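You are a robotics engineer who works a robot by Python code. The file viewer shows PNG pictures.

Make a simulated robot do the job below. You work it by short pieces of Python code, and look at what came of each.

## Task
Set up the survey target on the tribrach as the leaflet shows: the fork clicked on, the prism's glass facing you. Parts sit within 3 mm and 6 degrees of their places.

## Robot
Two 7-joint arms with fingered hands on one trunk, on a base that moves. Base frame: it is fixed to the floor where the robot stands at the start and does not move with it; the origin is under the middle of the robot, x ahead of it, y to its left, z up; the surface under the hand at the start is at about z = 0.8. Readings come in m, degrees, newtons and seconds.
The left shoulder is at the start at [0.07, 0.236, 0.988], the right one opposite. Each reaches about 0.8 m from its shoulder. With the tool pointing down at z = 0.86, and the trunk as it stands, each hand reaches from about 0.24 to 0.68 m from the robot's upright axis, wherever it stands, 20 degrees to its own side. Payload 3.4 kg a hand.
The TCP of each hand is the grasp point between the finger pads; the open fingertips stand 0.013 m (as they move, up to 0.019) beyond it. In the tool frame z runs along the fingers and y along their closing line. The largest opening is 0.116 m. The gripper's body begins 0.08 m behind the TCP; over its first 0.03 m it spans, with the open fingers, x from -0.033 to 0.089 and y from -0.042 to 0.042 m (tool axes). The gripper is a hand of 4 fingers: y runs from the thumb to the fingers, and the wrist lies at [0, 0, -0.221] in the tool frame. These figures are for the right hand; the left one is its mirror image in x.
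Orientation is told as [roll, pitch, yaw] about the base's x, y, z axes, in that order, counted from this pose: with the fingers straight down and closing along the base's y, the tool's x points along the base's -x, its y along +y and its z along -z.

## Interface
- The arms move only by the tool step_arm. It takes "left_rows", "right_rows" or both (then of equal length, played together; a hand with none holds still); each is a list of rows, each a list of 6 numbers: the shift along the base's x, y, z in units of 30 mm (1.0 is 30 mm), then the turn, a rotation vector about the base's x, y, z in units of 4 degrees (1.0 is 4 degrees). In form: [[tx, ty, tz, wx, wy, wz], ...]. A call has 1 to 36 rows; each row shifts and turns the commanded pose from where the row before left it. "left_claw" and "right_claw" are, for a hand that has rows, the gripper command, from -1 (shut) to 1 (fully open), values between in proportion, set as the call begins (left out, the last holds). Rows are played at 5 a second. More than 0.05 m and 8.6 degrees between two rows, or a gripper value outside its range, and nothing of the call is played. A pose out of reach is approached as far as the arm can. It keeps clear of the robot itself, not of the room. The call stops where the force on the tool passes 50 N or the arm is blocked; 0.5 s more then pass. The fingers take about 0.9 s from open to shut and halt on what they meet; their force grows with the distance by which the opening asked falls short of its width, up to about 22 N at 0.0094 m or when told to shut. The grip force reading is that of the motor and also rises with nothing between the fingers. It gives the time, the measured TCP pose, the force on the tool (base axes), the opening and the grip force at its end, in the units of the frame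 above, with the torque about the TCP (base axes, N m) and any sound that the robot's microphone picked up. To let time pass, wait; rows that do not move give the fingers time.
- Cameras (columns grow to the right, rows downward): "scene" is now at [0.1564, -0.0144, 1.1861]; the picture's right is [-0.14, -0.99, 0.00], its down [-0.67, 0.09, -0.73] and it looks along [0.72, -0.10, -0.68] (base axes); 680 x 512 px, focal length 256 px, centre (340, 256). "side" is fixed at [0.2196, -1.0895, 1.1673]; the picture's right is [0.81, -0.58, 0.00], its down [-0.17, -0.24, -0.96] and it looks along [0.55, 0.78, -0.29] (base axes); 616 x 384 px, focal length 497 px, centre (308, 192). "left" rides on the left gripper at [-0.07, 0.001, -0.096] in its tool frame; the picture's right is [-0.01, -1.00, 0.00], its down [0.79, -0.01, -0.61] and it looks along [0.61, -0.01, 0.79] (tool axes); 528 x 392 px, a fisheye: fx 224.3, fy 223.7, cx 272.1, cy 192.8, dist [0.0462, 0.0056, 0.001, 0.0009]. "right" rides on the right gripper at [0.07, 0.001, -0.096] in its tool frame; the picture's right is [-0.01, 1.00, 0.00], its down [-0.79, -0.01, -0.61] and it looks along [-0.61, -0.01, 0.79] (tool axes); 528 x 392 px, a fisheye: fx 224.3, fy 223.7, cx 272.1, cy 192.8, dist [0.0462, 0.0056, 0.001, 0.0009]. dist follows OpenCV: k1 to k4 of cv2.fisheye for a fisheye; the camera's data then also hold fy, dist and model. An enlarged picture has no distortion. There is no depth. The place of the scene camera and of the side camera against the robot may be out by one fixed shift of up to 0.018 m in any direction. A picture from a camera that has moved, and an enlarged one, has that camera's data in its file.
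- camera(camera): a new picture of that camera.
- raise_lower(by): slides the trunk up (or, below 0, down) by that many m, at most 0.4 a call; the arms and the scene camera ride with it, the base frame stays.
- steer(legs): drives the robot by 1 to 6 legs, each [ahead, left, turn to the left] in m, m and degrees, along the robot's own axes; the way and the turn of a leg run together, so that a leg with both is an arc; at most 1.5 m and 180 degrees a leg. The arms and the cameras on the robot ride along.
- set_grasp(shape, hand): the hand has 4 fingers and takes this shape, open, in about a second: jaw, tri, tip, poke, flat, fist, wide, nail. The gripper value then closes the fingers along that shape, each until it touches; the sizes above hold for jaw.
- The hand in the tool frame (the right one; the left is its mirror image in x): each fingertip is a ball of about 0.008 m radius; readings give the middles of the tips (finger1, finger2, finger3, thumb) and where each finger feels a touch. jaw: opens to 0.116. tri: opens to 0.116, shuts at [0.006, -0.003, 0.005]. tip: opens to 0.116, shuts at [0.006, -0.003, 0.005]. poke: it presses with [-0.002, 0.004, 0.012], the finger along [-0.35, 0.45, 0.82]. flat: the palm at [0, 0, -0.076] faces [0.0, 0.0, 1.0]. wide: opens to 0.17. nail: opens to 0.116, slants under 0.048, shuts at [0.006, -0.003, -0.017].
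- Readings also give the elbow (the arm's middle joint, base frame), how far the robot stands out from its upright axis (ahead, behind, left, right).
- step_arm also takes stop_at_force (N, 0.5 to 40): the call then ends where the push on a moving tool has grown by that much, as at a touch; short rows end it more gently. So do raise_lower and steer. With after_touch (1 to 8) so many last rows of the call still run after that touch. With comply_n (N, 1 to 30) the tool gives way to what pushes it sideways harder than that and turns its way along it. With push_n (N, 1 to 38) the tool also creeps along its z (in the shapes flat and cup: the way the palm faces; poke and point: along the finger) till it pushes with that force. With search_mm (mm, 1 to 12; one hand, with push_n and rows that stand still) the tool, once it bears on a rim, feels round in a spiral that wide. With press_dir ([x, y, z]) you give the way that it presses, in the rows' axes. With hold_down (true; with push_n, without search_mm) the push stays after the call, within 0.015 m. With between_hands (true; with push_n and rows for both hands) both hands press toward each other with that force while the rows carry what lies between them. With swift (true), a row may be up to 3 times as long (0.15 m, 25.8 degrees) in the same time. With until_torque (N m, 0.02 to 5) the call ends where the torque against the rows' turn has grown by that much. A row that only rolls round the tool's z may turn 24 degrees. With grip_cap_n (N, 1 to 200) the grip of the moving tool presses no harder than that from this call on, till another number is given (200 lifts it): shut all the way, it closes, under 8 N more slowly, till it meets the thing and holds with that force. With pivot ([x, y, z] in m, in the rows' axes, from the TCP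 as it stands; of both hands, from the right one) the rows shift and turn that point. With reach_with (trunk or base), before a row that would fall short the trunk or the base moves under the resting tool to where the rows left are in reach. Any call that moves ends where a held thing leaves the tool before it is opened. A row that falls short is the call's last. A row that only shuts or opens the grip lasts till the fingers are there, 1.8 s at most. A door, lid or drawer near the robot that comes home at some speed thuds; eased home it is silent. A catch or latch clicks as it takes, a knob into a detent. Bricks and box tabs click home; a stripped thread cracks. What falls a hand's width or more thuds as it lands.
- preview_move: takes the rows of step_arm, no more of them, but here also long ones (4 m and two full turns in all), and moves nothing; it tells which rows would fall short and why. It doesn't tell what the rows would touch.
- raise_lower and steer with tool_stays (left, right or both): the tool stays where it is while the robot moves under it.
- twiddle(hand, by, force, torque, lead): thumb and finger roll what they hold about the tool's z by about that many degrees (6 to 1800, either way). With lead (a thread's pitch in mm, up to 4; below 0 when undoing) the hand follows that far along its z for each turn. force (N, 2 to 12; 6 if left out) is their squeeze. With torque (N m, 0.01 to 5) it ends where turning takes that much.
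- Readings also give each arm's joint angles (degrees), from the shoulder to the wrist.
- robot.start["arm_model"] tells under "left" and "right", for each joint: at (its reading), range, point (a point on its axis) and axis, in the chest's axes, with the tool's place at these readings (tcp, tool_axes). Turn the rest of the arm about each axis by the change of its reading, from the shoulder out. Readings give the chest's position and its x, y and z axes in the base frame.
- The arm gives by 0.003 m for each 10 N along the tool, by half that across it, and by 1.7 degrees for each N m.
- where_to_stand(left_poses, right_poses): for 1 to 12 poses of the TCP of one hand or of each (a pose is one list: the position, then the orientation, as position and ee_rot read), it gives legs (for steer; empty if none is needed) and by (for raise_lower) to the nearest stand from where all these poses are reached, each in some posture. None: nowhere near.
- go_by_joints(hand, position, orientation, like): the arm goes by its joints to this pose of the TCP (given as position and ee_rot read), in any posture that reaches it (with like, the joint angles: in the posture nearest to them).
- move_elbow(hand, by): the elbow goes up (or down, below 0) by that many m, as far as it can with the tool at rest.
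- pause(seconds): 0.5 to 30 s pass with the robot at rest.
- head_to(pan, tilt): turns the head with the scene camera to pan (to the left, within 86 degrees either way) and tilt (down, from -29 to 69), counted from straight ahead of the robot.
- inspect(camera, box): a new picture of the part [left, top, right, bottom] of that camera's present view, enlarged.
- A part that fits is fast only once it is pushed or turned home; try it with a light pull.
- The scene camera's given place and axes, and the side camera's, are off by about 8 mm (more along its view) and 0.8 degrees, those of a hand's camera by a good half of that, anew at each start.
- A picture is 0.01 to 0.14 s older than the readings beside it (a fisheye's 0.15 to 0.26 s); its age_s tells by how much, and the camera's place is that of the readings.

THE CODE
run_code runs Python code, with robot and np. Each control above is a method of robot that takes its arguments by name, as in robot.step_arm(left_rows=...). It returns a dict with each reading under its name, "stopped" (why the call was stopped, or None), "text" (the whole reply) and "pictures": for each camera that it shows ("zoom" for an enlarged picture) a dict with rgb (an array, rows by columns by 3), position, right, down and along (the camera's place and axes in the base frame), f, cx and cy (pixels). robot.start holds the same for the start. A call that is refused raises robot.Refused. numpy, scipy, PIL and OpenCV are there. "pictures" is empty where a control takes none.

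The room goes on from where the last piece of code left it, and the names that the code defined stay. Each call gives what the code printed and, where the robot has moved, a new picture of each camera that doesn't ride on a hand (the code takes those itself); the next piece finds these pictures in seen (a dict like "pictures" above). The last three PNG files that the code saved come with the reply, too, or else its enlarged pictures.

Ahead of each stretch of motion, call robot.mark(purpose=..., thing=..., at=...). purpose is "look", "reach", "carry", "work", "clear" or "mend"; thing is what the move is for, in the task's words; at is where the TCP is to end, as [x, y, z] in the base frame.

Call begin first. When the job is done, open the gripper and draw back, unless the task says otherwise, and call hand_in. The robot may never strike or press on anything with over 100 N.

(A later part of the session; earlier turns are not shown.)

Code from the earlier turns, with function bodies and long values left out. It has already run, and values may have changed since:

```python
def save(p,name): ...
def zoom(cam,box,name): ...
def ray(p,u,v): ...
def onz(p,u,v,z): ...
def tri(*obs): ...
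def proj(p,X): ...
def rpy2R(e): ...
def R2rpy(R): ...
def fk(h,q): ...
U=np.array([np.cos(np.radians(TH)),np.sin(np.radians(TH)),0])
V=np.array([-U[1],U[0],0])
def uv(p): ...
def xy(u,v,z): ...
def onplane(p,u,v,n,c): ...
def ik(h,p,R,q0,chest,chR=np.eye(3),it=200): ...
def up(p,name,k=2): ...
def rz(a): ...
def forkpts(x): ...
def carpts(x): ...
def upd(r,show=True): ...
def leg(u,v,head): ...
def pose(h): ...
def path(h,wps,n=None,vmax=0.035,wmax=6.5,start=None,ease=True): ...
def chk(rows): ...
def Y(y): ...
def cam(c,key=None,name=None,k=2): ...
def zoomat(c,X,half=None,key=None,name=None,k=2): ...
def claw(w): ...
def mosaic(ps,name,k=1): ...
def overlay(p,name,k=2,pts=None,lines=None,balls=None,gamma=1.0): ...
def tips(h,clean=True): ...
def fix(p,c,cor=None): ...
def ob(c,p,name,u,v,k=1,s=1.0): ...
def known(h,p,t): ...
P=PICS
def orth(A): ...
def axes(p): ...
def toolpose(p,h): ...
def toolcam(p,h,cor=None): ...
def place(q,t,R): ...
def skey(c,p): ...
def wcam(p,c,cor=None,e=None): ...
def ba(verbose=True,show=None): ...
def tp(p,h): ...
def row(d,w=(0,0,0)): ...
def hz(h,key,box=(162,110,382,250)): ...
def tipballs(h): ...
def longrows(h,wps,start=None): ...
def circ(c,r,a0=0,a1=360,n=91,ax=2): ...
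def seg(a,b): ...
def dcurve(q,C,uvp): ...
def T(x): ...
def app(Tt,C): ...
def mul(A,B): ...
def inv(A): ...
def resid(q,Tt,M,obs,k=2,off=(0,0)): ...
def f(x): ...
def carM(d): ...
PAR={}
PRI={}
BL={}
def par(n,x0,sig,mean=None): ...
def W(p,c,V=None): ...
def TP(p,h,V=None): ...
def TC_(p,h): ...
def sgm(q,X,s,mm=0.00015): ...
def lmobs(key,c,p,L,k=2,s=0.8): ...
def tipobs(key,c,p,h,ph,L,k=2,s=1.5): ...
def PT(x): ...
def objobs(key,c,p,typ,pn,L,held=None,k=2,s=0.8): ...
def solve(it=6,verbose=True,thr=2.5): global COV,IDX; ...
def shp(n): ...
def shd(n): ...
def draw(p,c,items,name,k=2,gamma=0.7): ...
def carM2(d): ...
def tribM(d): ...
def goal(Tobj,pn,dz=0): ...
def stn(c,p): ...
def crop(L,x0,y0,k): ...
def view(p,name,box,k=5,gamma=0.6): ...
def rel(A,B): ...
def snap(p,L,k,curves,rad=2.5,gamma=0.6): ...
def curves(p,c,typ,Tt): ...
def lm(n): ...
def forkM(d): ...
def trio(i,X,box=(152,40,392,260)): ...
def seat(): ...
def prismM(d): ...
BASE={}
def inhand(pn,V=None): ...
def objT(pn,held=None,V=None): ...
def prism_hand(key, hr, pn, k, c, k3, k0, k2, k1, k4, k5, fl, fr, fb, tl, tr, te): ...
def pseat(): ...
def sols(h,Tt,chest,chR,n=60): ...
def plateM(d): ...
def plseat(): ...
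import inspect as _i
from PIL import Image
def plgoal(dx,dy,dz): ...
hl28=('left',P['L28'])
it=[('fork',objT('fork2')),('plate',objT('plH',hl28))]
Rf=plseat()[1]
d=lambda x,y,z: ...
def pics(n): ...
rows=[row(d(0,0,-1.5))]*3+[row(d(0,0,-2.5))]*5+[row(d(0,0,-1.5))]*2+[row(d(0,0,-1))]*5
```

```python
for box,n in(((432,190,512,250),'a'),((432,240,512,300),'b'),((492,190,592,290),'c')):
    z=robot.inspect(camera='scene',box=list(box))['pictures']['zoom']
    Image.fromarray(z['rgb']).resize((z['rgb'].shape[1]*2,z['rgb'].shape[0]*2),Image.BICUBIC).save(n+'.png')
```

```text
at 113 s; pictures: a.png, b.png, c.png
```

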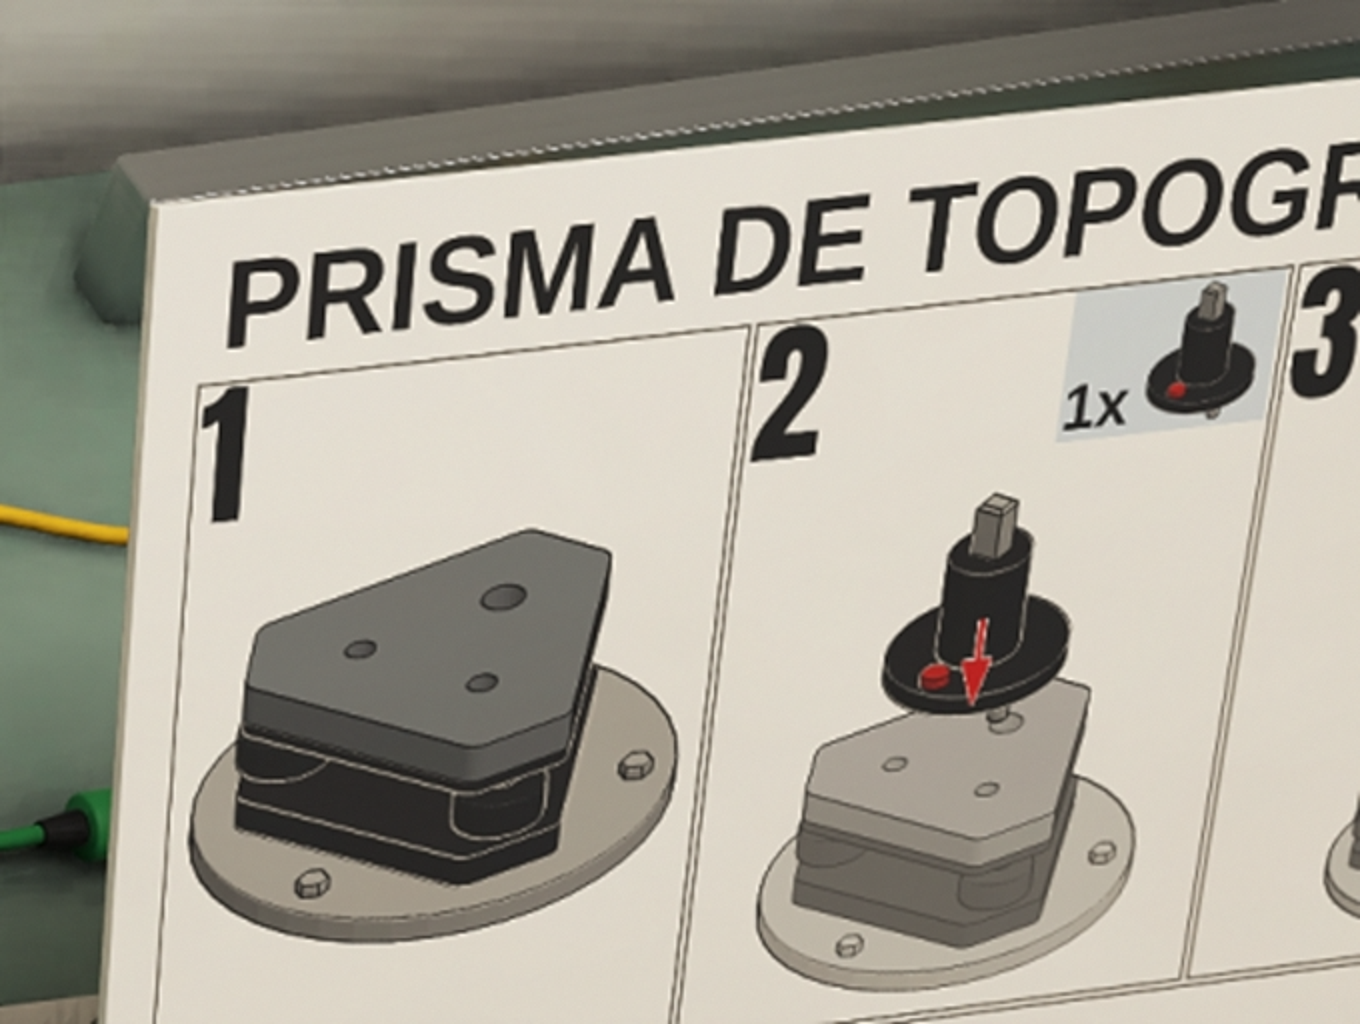

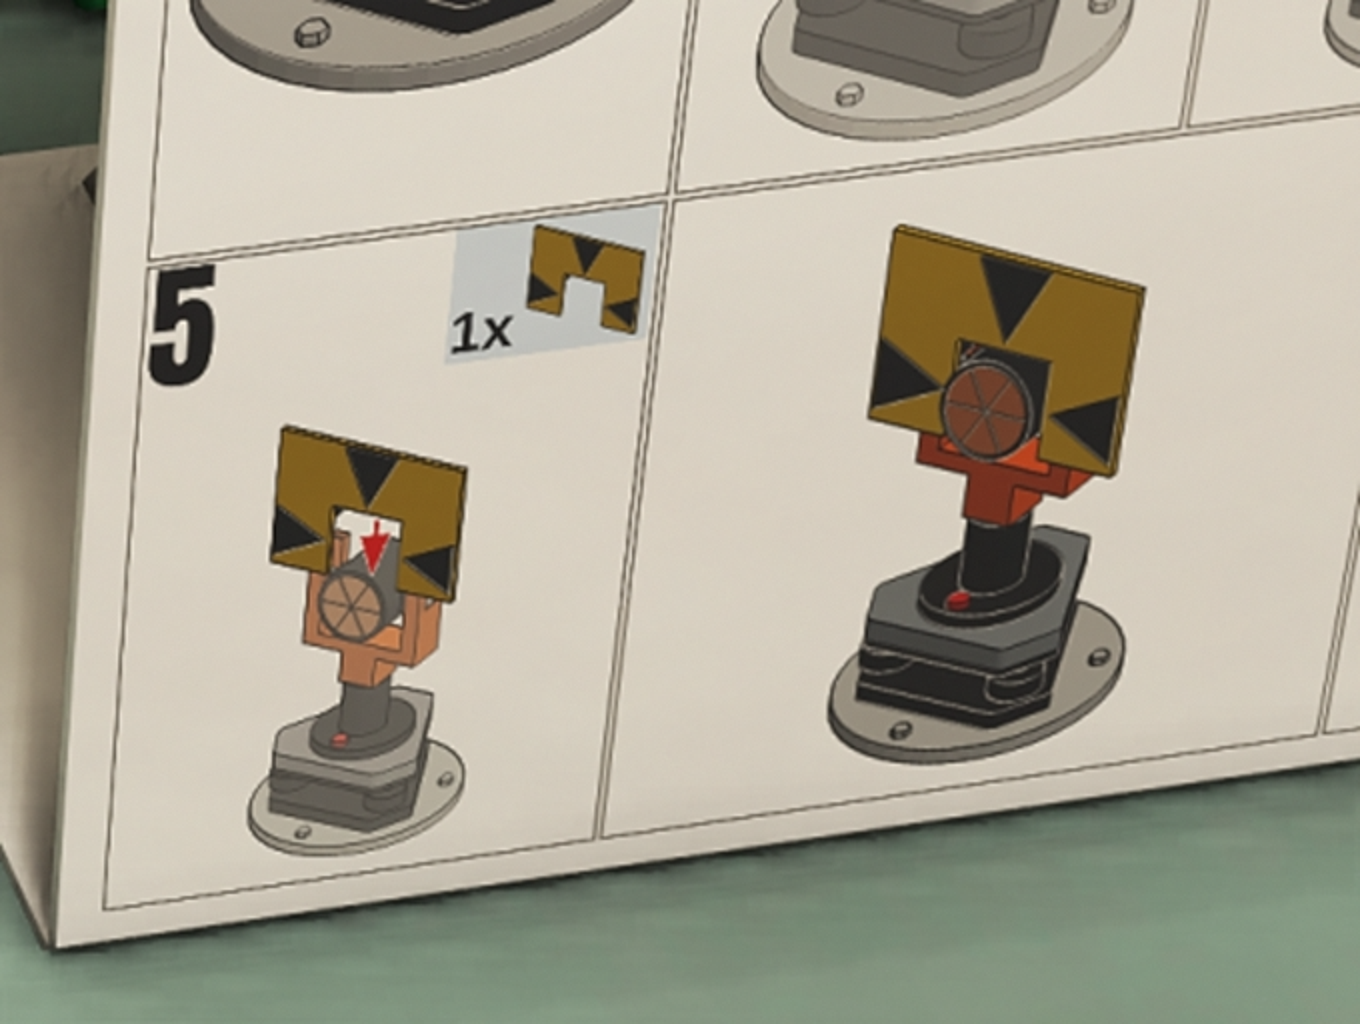

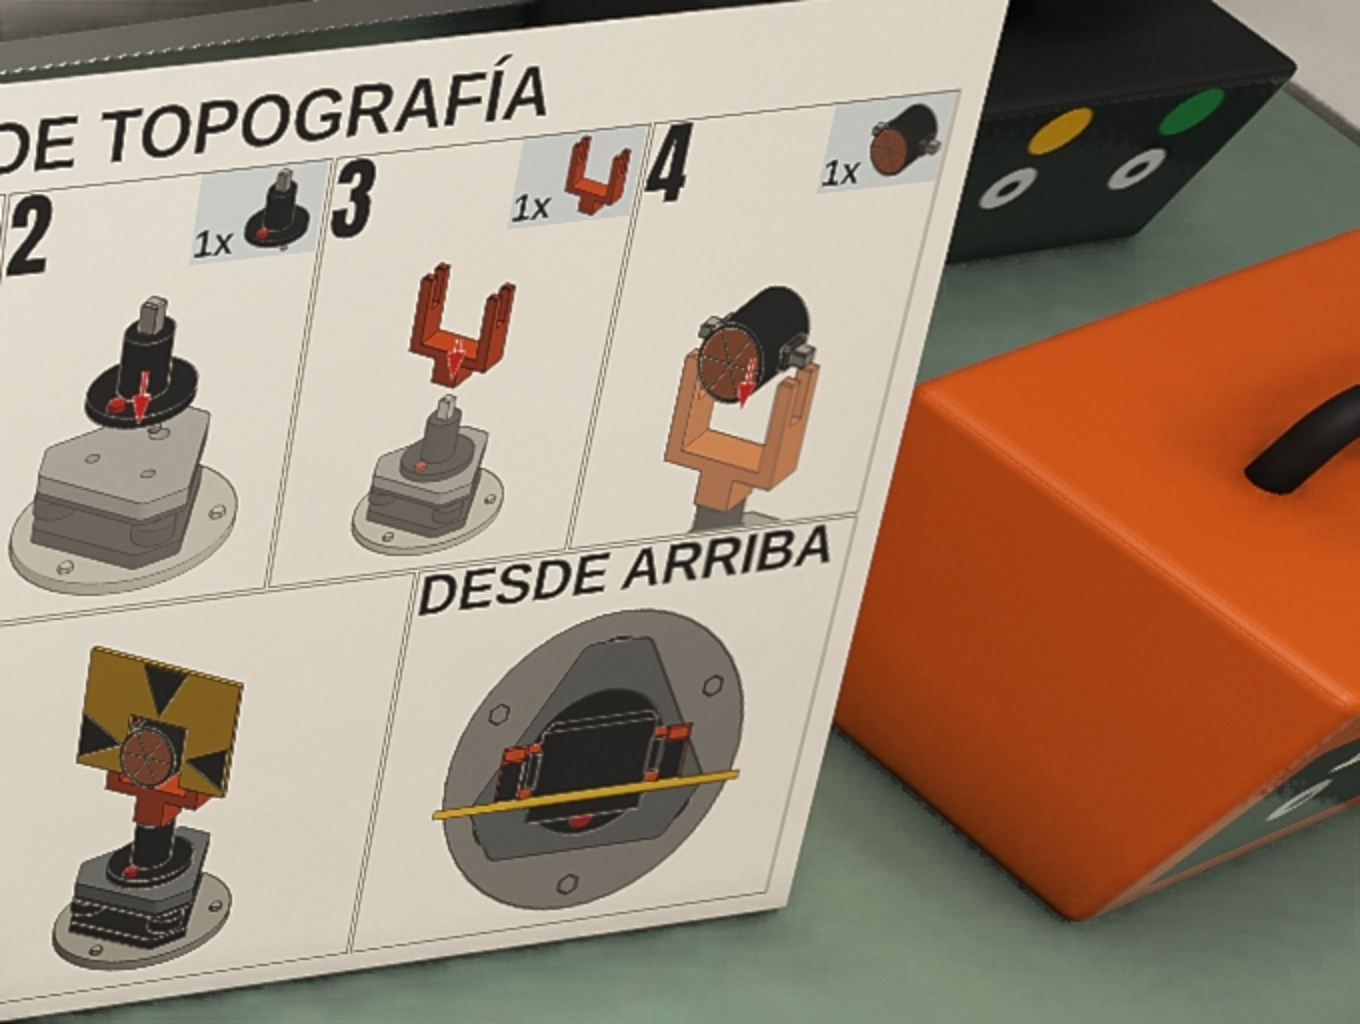

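```python
p0,R0=pose('left')
endL=p0+np.array([0,0,0.085])-0.10*np.array([U[0],U[1],0])+0.08*np.array([V[0],V[1],0]) if np.ndim(V)==1 else None
print(endL)
robot.mark(purpose='clear',thing='target plate',at=[float(x) for x in endL])
r=upd(robot.step_arm(left_rows=[row((0,0,0))],left_claw=claw(0.04)))
if r['stopped'] is None and r['left_opening']>0.025:
    rows=[row((0,0,z)) for z in (0.005,0.012,0.018,0.018,0.012)]
    r=upd(robot.step_arm(left_rows=rows))
pics(31)
```

```text
[0.5398 0.5441 1.1139]
stopped: None t 114.0
left [0.615, 0.4405, 1.0287] uv [0.477  0.5872 1.0287] [0.9, 0.3, 73.4] F [0.1, -0.7, -0.2] T [0.01, -0.01, 0.0] open 0.0399 0.1 q [81.2, 11.1, -93.2, 73.6, -96.1, 82.6, 80.9] elb [0.4092 0.8817 1.2937]
right [0.487, 0.3845, 0.9824] uv [0.3683 0.4994 0.9824] [-89.7, 0.1, 74.1] F [-0.2, 0.5, 0.0] T [0.03, 0.0, -0.03] open 0.0507 0.1 q [34.5, 49.3, -104.1, 108.6, -75.4, -69.4, -55.5] elb [0.0276 0.2907 1.1687]
base [0.2002, 0.7227, -34.2] [0.0024 0.7499] chest [0.1998, 0.7199, 1.3373]
  > left joints allow a turn about the tool's z of: [250.0, -90.0]
stopped: None t 115.5
left [0.6136, 0.4395, 1.0934] uv [0.4759 0.5858 1.0934] [0.9, 0.3, 73.4] F [-0.1, 0.7, 1.1] T [0.01, 0.0, 0.03] open 0.0401 0.1 q [86.9, 12.1, -89.4, 76.3, -92.1, 89.0, 81.9] elb [0.4123 0.887  1.3233]
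right [0.4871, 0.3845, 0.9824] uv [0.3684 0.4994 0.9824] [-89.7, 0.1, 74.1] F [0.4, -0.5, -0.7] T [0.02, -0.04, 0.01] open 0.0507 0.0 q [34.5, 49.3, -104.1, 108.6, -75.4, -69.4, -55.5] elb [0.0276 0.2907 1.1687]
base [0.2002, 0.7227, -34.2] [0.0024 0.7499] chest [0.1998, 0.7199, 1.3373]
  > left joints allow a turn about the tool's z of: [250.0, -90.0]
(array([21.83,  4.03, 63.55]), array([ -1.52,  -1.47, -36.5 ]))
at 116 s; pictures: scene, side, a.png, b.png, c.png
```

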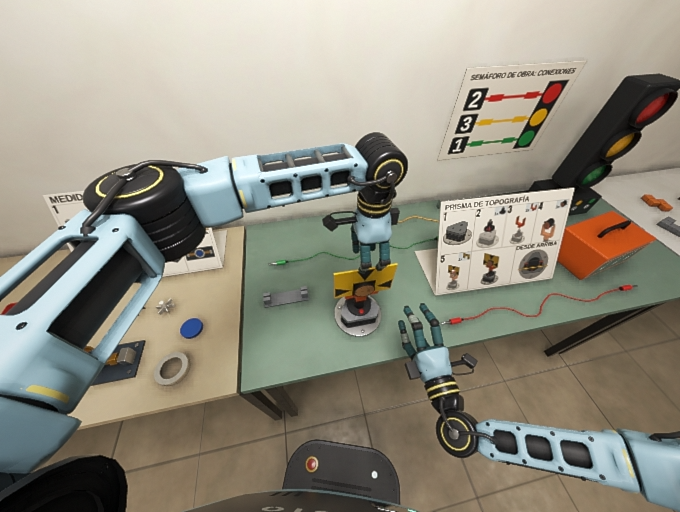

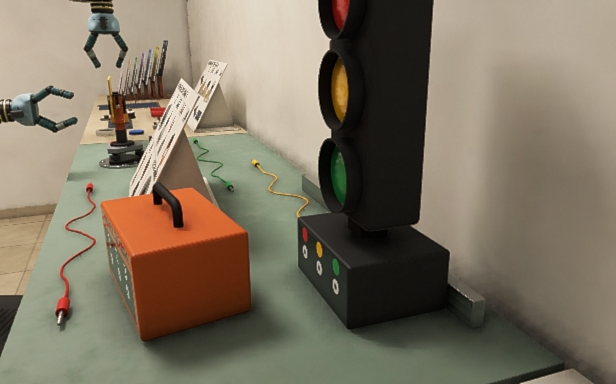

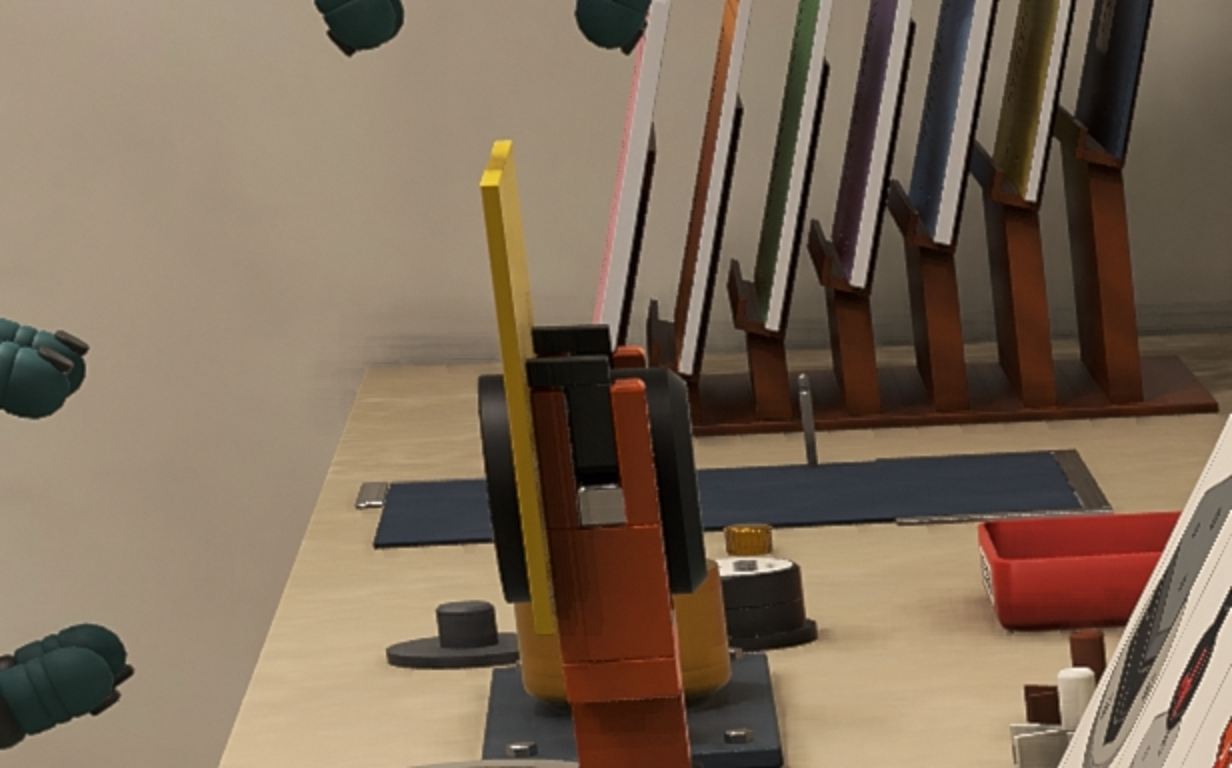

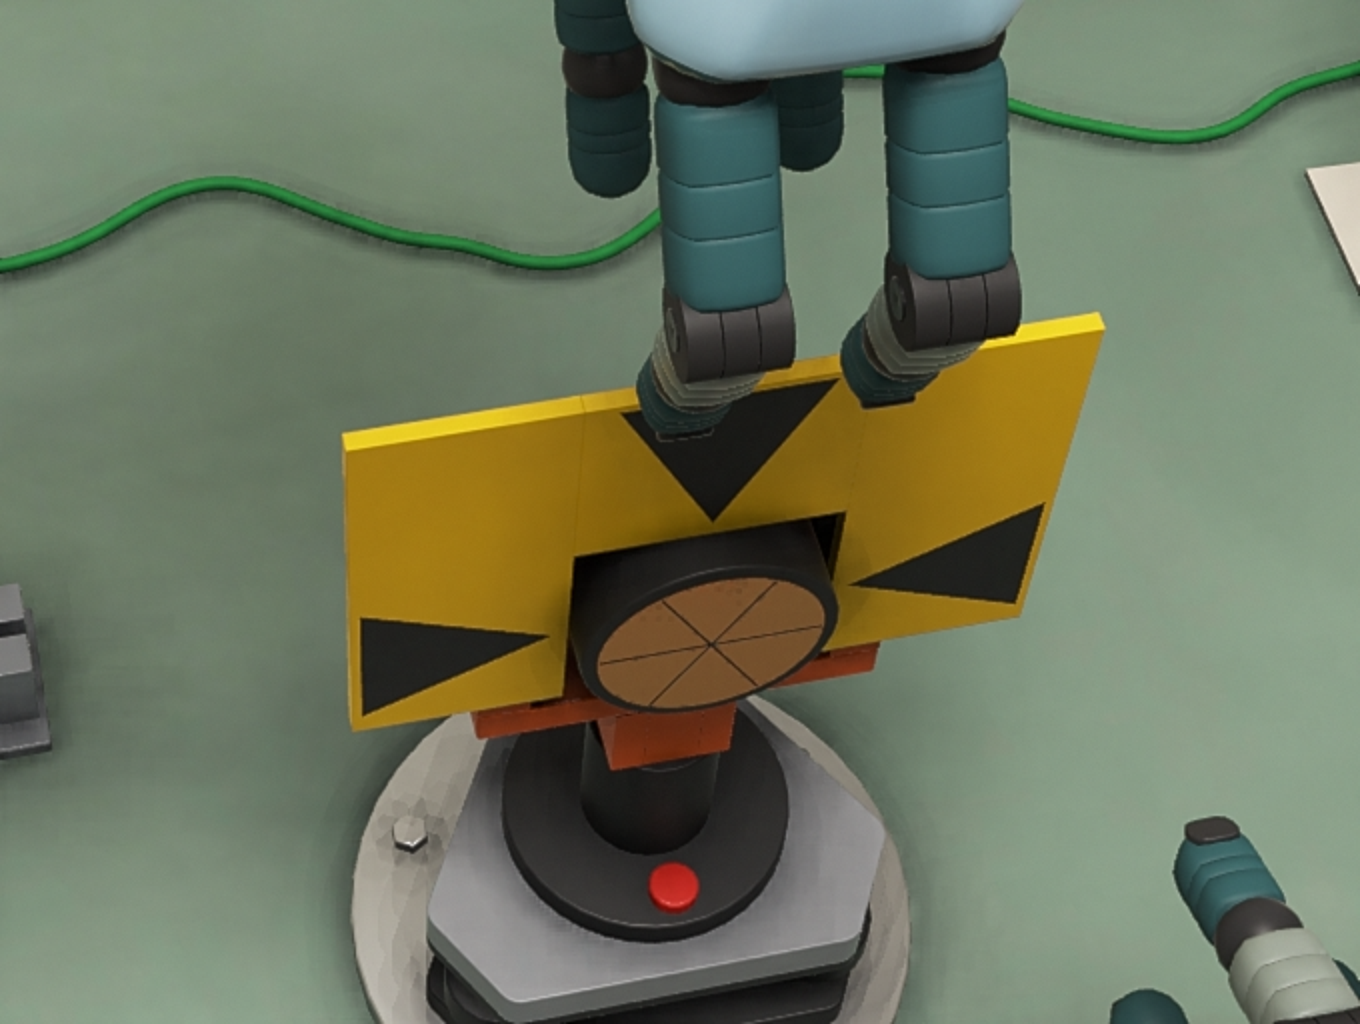

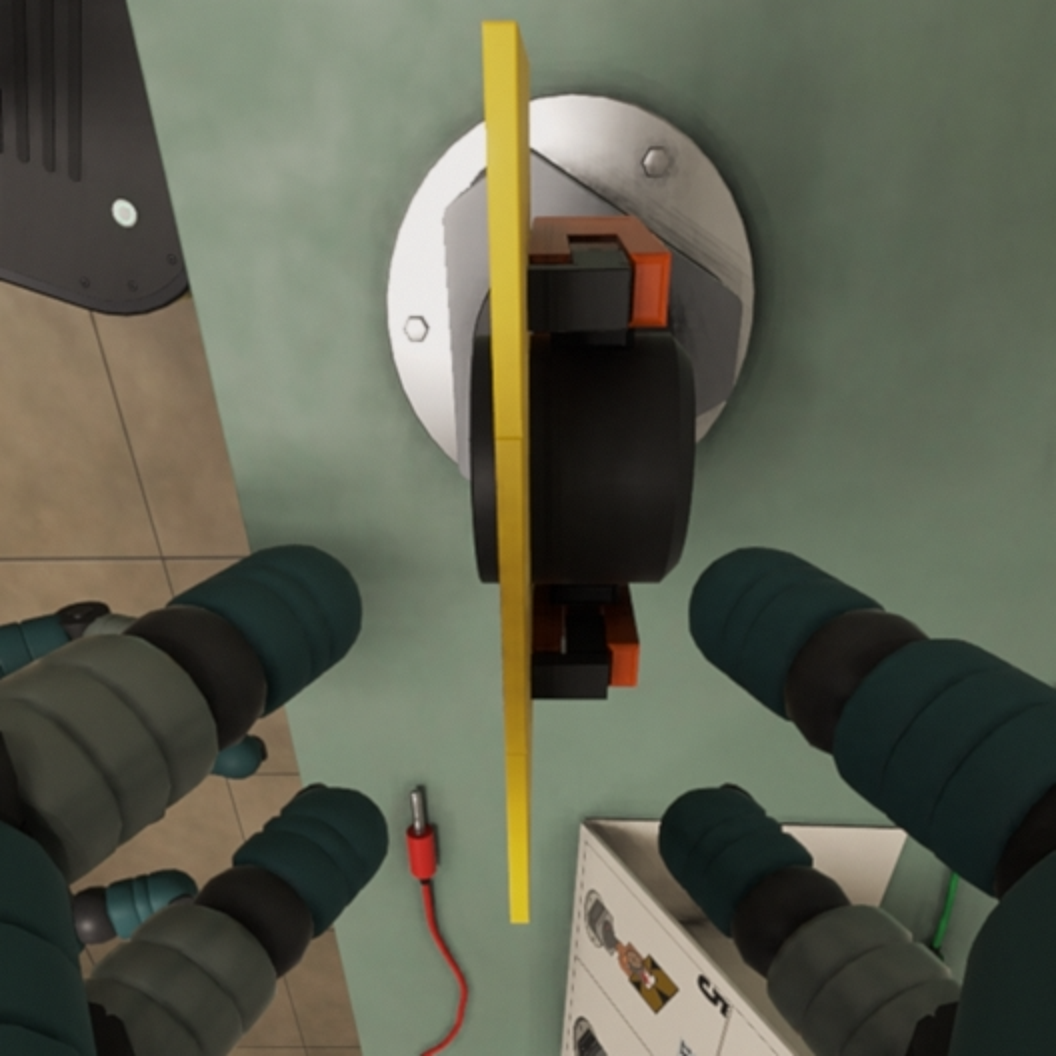

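```python
R0=np.diag([-1.,1,-1])
print(pose('left'),pose('right'))
Uv=np.array([U[0],U[1],0]);Vv=np.array([V[0],V[1],0])
pL,RL=pose('left');pR,RR_=pose('right')
rl=path('left',[(pL+[0,0,0.017]-0.015*Uv+0.015*Vv,RL),(endL,RL)],n=8)
rr=path('right',[(pR-0.04*Uv-0.03*Vv,RR_)],n=8)
chk(rl);chk(rr)
print(np.array(rl).round(2))
print(robot.preview_move(left_rows=rl,right_rows=rr)['text'])
```

```text
(array([0.6136, 0.4395, 1.0934]), array([[-0.2857, -0.9582, -0.0165],
       [-0.9583,  0.2857, -0.0005],
       [ 0.0052,  0.0157, -0.9999]])) (array([0.4871, 0.3845, 0.9824]), array([[-0.274 , -0.0055,  0.9617],
       [-0.9617, -0.0002, -0.274 ],
       [ 0.0017, -1.    , -0.0052]]))
8 rows; max step 0.022015633500257998 0.0
8 rows; max step 0.00781250000000003 0.0
[[-0.1   0.18  0.22  0.    0.    0.  ]
 [-0.22  0.38  0.33  0.    0.    0.  ]
 [-0.33  0.51  0.05  0.    0.    0.  ]
 [-0.36  0.53  0.03  0.    0.    0.  ]
 [-0.4   0.56  0.02  0.    0.    0.  ]
 [-0.45  0.58  0.01  0.    0.    0.  ]
 [-0.39  0.49  0.    0.    0.    0.  ]
 [-0.21  0.25  0.    0.    0.    0.  ]]
every row is in reach
left fingertips at the last pose, as now bent (base frame): [[0.52, 0.571, 1.11], [0.509, 0.535, 1.111], [0.562, 0.519, 1.109], [0.573, 0.555, 1.109]]
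right fingertips at the last pose, as now bent (base frame): [[0.441, 0.348, 0.949], [0.451, 0.384, 0.949], [0.452, 0.384, 1.016], [0.441, 0.349, 1.016]]
at 116 s; pictures: scene, side
```

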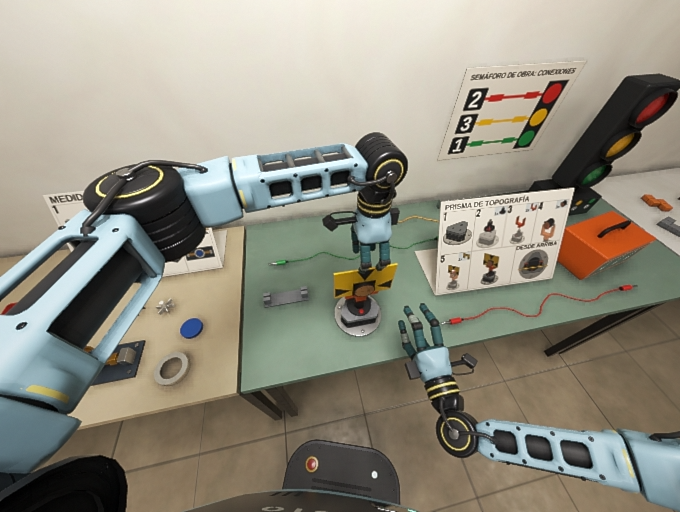

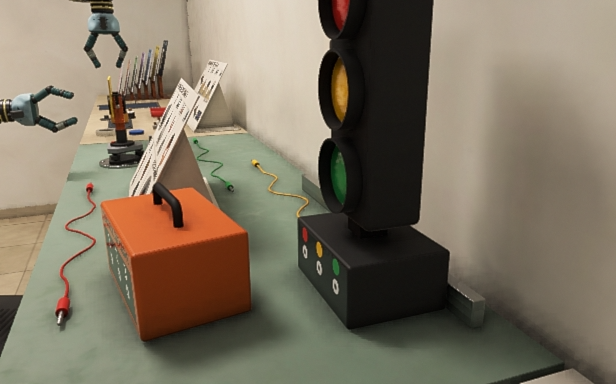

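```python
robot.mark(purpose='clear',thing='survey target',at=[float(x) for x in endL])
r=upd(robot.step_arm(left_rows=rl,right_rows=rr,left_claw=1,right_claw=1))
P['S32']=zoomat('side',objT('fork2')[0]+[0,0,0.04],half=80)
P['D32']=zoomat('scene',objT('fork2')[0]+[0,0,0.05],half=57)
stn('scene',P['D32'])
P['R32']=robot.camera(camera='right')['pictures']['right']
zr=zoomat('right',objT('fork2')[0]+[0,0,0.04],half=130)
for z,nm in((P['S32'],'a'),(P['D32'],'b'),(zr,'c')):
    Image.fromarray(z['rgb']).resize((z['rgb'].shape[1]*2,z['rgb'].shape[0]*2),Image.BICUBIC).save(nm+'.png')
```

```text
stopped: None t 118.3
left [0.5403, 0.5451, 1.1145] uv [0.3773 0.6684 1.1145] [0.9, 0.3, 73.4] F [0.8, 0.7, -0.6] T [0.01, -0.01, 0.01] open 0.1152 0.0 q [87.8, 30.1, -87.7, 114.0, -90.5, 91.4, 101.7] elb [0.4193 0.9707 1.3269]
right [0.4423, 0.3667, 0.9832] uv [0.3299 0.4704 0.9832] [-89.7, 0.1, 74.1] F [-0.2, -0.7, 0.7] T [0.01, 0.02, 0.0] open 0.1159 0.0 q [32.6, 57.1, -106.2, 111.9, -81.1, -70.9, -51.0] elb [0.0015 0.2715 1.1876]
base [0.2002, 0.7227, -34.2] [0.0024 0.7499] chest [0.2017, 0.7186, 1.3365]
  > left joints allow a turn about the tool's z of: [270.0, -70.0]
  > right joints allow a turn about the tool's z of: [220.0, -120.0]
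at 118 s; pictures: scene, side, a.png, b.png, c.png
```

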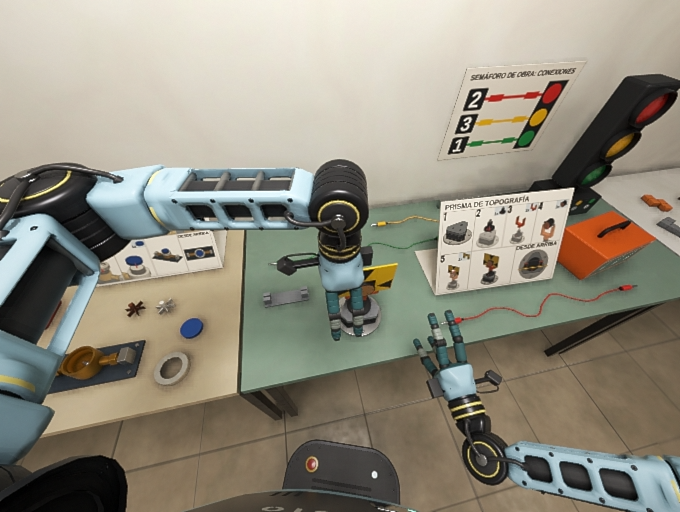

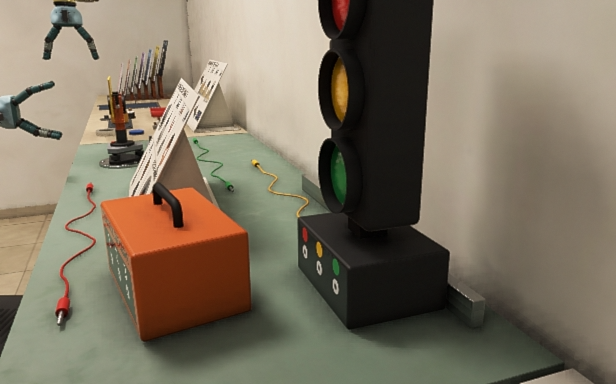

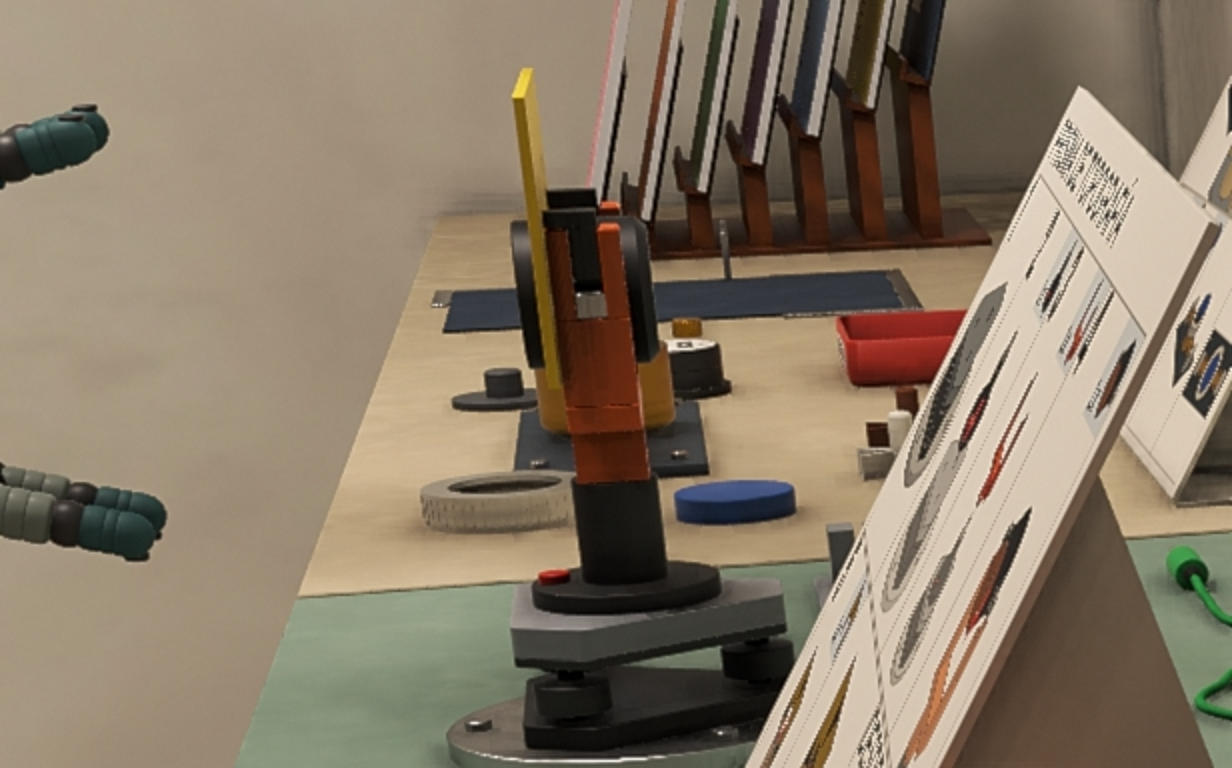

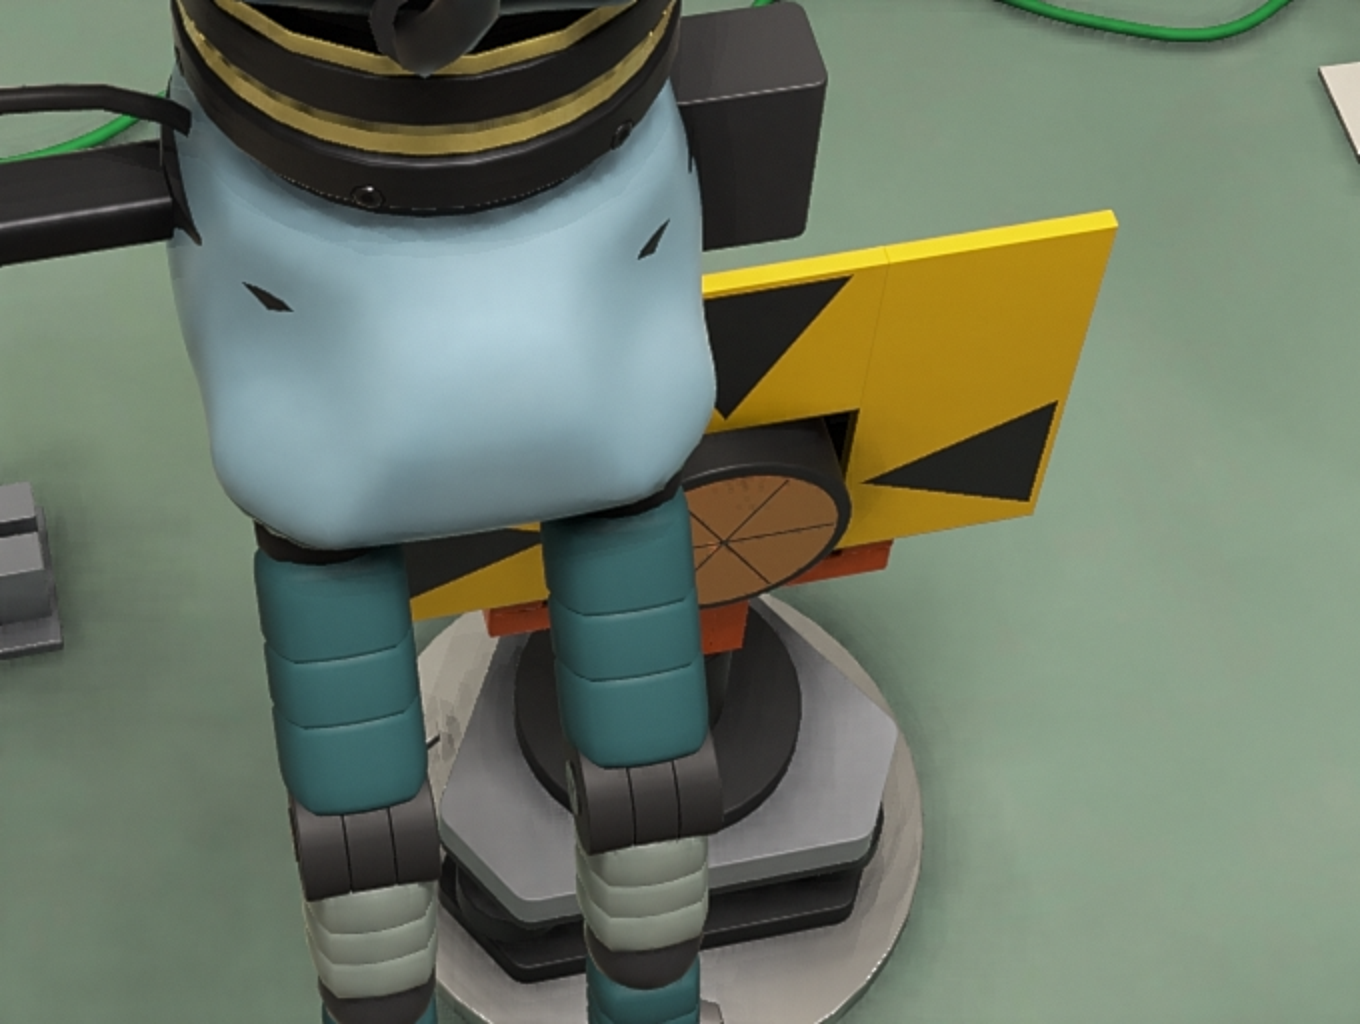

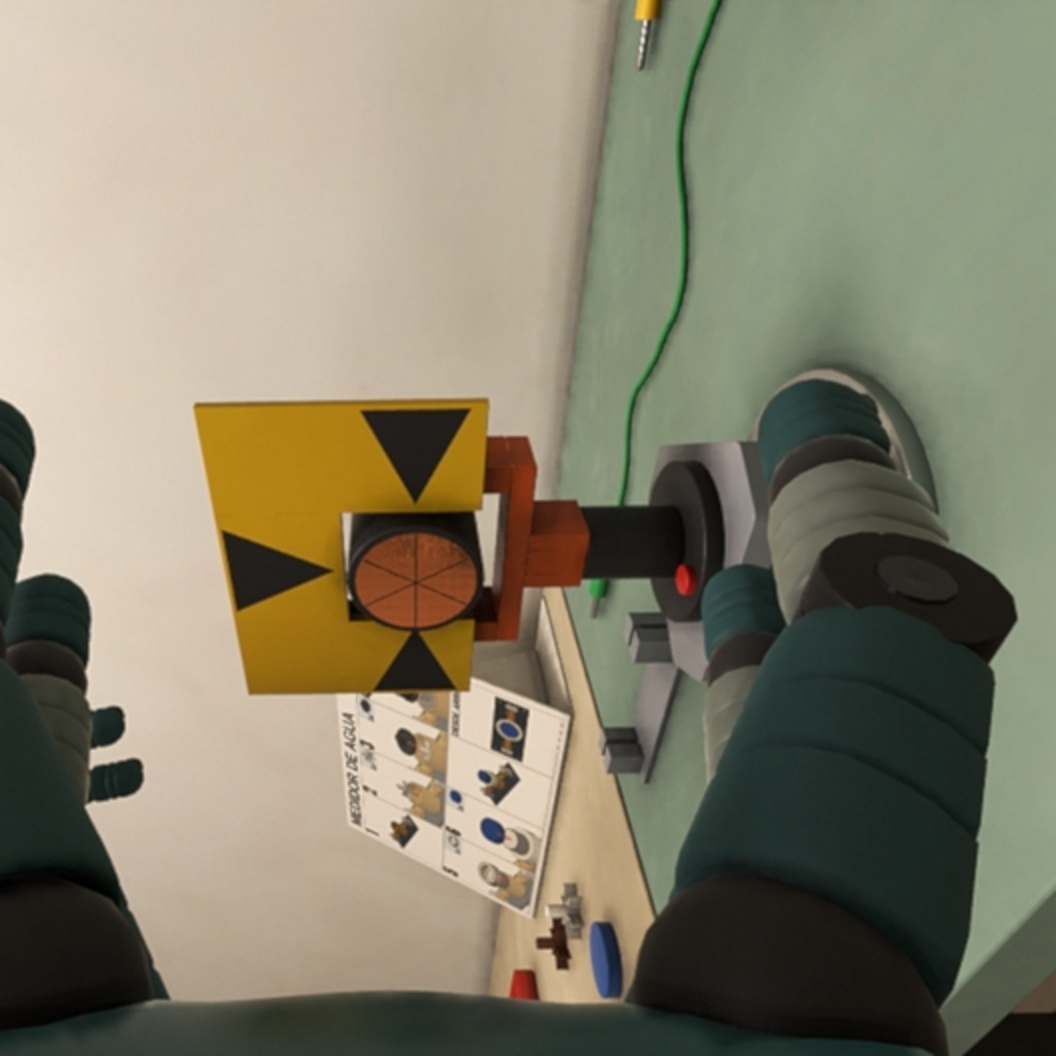

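```python
S=plseat()
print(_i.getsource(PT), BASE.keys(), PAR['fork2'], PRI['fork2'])
for n,src in(('plF',S),('forkF',objT('fork2'))):
    BASE[n]=src[1].copy();par(n,np.r_[src[0],0,0,0],[.02]*3+[.2]*3)
objobs('D31p','scene',P['D31'],'plate','plF',[('TNL',345,451),('TNR',1105,329),('BNL',353,731),('BNR',1021,616),('nNL',575,558),('nNR',846,512),('mNL',564,696),('TFL',342,434),('TFR',1100,312)])
objobs('D31f','scene',P['D31'],'fork','forkF',[('NLo1',479,740),('NRo1',873,670),('sNL',611,770),('sNR',730,749)])
objobs('S31p','side',P['S31'],'plate','plF',[('TNR',481,186),('TFR',499,185),('BNR',536,634),('BFR',553,633),('TFL',511,141)])
objobs('S31f','side',P['S31'],'fork','forkF',[('FRo3',660,526),('NRo1',568,701),('FRo1',680,697),('fRo3',626,527),('nRo3',580,529)])
objobs('L31p','left',P['L31'],'plate','plF',[('TNL',482,22),('TFL',518,22),('TNR',511,923),('TFR',528,923),('sNL',497,438),('sFL',522,438)])
objobs('L31f','left',P['L31'],'fork','forkF',[('NLo1',534,217),('FLo1',635,217),('FLo4',670,253),('FRo4',638,686)])
solve(4,verbose=False)
for k in('D31p','D31f','S31p','S31f','L31p','L31f'): print(k,np.abs(BL[k][1](PAR)).max().round(1))
print('plate vs seat',rel(plseat(),objT('plF')))
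print('fork now vs before',rel(objT('fork2'),objT('forkF')))
print('fork vs tribrach',rel(objT('trib'),objT('forkF')))
print('carrier vs tribrach',rel(objT('trib'),objT('car1')))
print('prism vs seat',rel(pseat(),objT('pr1')))
```

```text
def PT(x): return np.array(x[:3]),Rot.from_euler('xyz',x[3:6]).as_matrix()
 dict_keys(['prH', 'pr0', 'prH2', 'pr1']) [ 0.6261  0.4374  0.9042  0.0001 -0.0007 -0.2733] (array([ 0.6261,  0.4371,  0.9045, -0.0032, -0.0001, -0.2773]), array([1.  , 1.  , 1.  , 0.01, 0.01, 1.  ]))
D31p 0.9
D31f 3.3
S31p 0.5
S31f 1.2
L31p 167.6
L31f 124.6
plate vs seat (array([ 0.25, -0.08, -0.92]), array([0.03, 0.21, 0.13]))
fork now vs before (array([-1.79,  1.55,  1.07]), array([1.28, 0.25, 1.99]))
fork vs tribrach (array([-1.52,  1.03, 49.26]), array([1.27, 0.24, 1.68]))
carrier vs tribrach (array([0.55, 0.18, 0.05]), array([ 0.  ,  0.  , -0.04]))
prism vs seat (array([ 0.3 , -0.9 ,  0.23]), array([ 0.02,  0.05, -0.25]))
at 118 s; pictures: none, as the robot has not moved
```

```python
P['L31']['tool']=(np.array([0.6136,0.4395,1.0934]),rpy2R([0.9,0.3,73.4]))
for n in('plF','forkF'): PAR[n]=PRI[n][0].copy()
PAR[stn('left',P['L31'])][:]=0
solve(6,verbose=False)
for k in('D31p','D31f','S31p','S31f','L31p','L31f'): print(k,np.abs(BL[k][1](PAR)).max().round(1))
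print('plate vs seat',rel(plseat(),objT('plF')))
print('fork now vs before',rel(objT('fork2'),objT('forkF')))
print('fork vs tribrach',rel(objT('trib'),objT('forkF')),rel(objT('trib'),objT('fork2')))
print('carrier vs tribrach',rel(objT('trib'),objT('car1')))
print('prism vs seat',rel(pseat(),objT('pr1')))
draw(P['S32'],'side',[('car',objT('car1')),('fork',objT('fork2')),('plate',plseat())],'a.png')
```

```text
D31p 0.9
D31f 0.7
S31p 0.4
S31f 0.8
L31p 0.7
L31f 0.6
plate vs seat (array([ 0.29, -0.77, -0.82]), array([ 0.02,  0.09, -0.03]))
fork now vs before (array([-0.15, -0.16,  0.01]), array([-0.04,  0.13,  0.13]))
fork vs tribrach (array([ 0.1 , -0.67, 48.18]), array([-0.04,  0.09, -0.18])) (array([ 0.26, -0.52, 48.18]), array([ 0.  , -0.03, -0.31]))
carrier vs tribrach (array([0.54, 0.18, 0.05]), array([ 0.  ,  0.  , -0.06]))
prism vs seat (array([ 0.3 , -0.88,  0.24]), array([ 0.02,  0.05, -0.25]))
at 118 s; pictures: a.png
```

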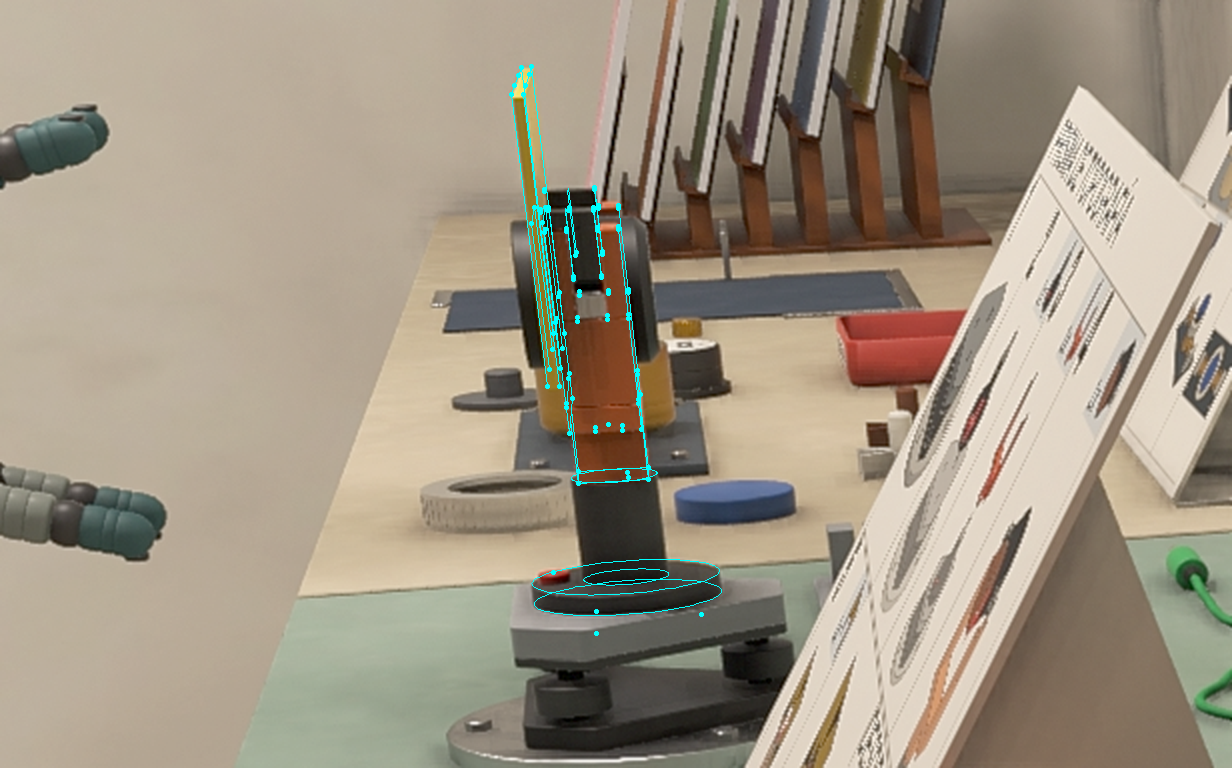

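Request:
hand_in()

```text
Handed in.
```

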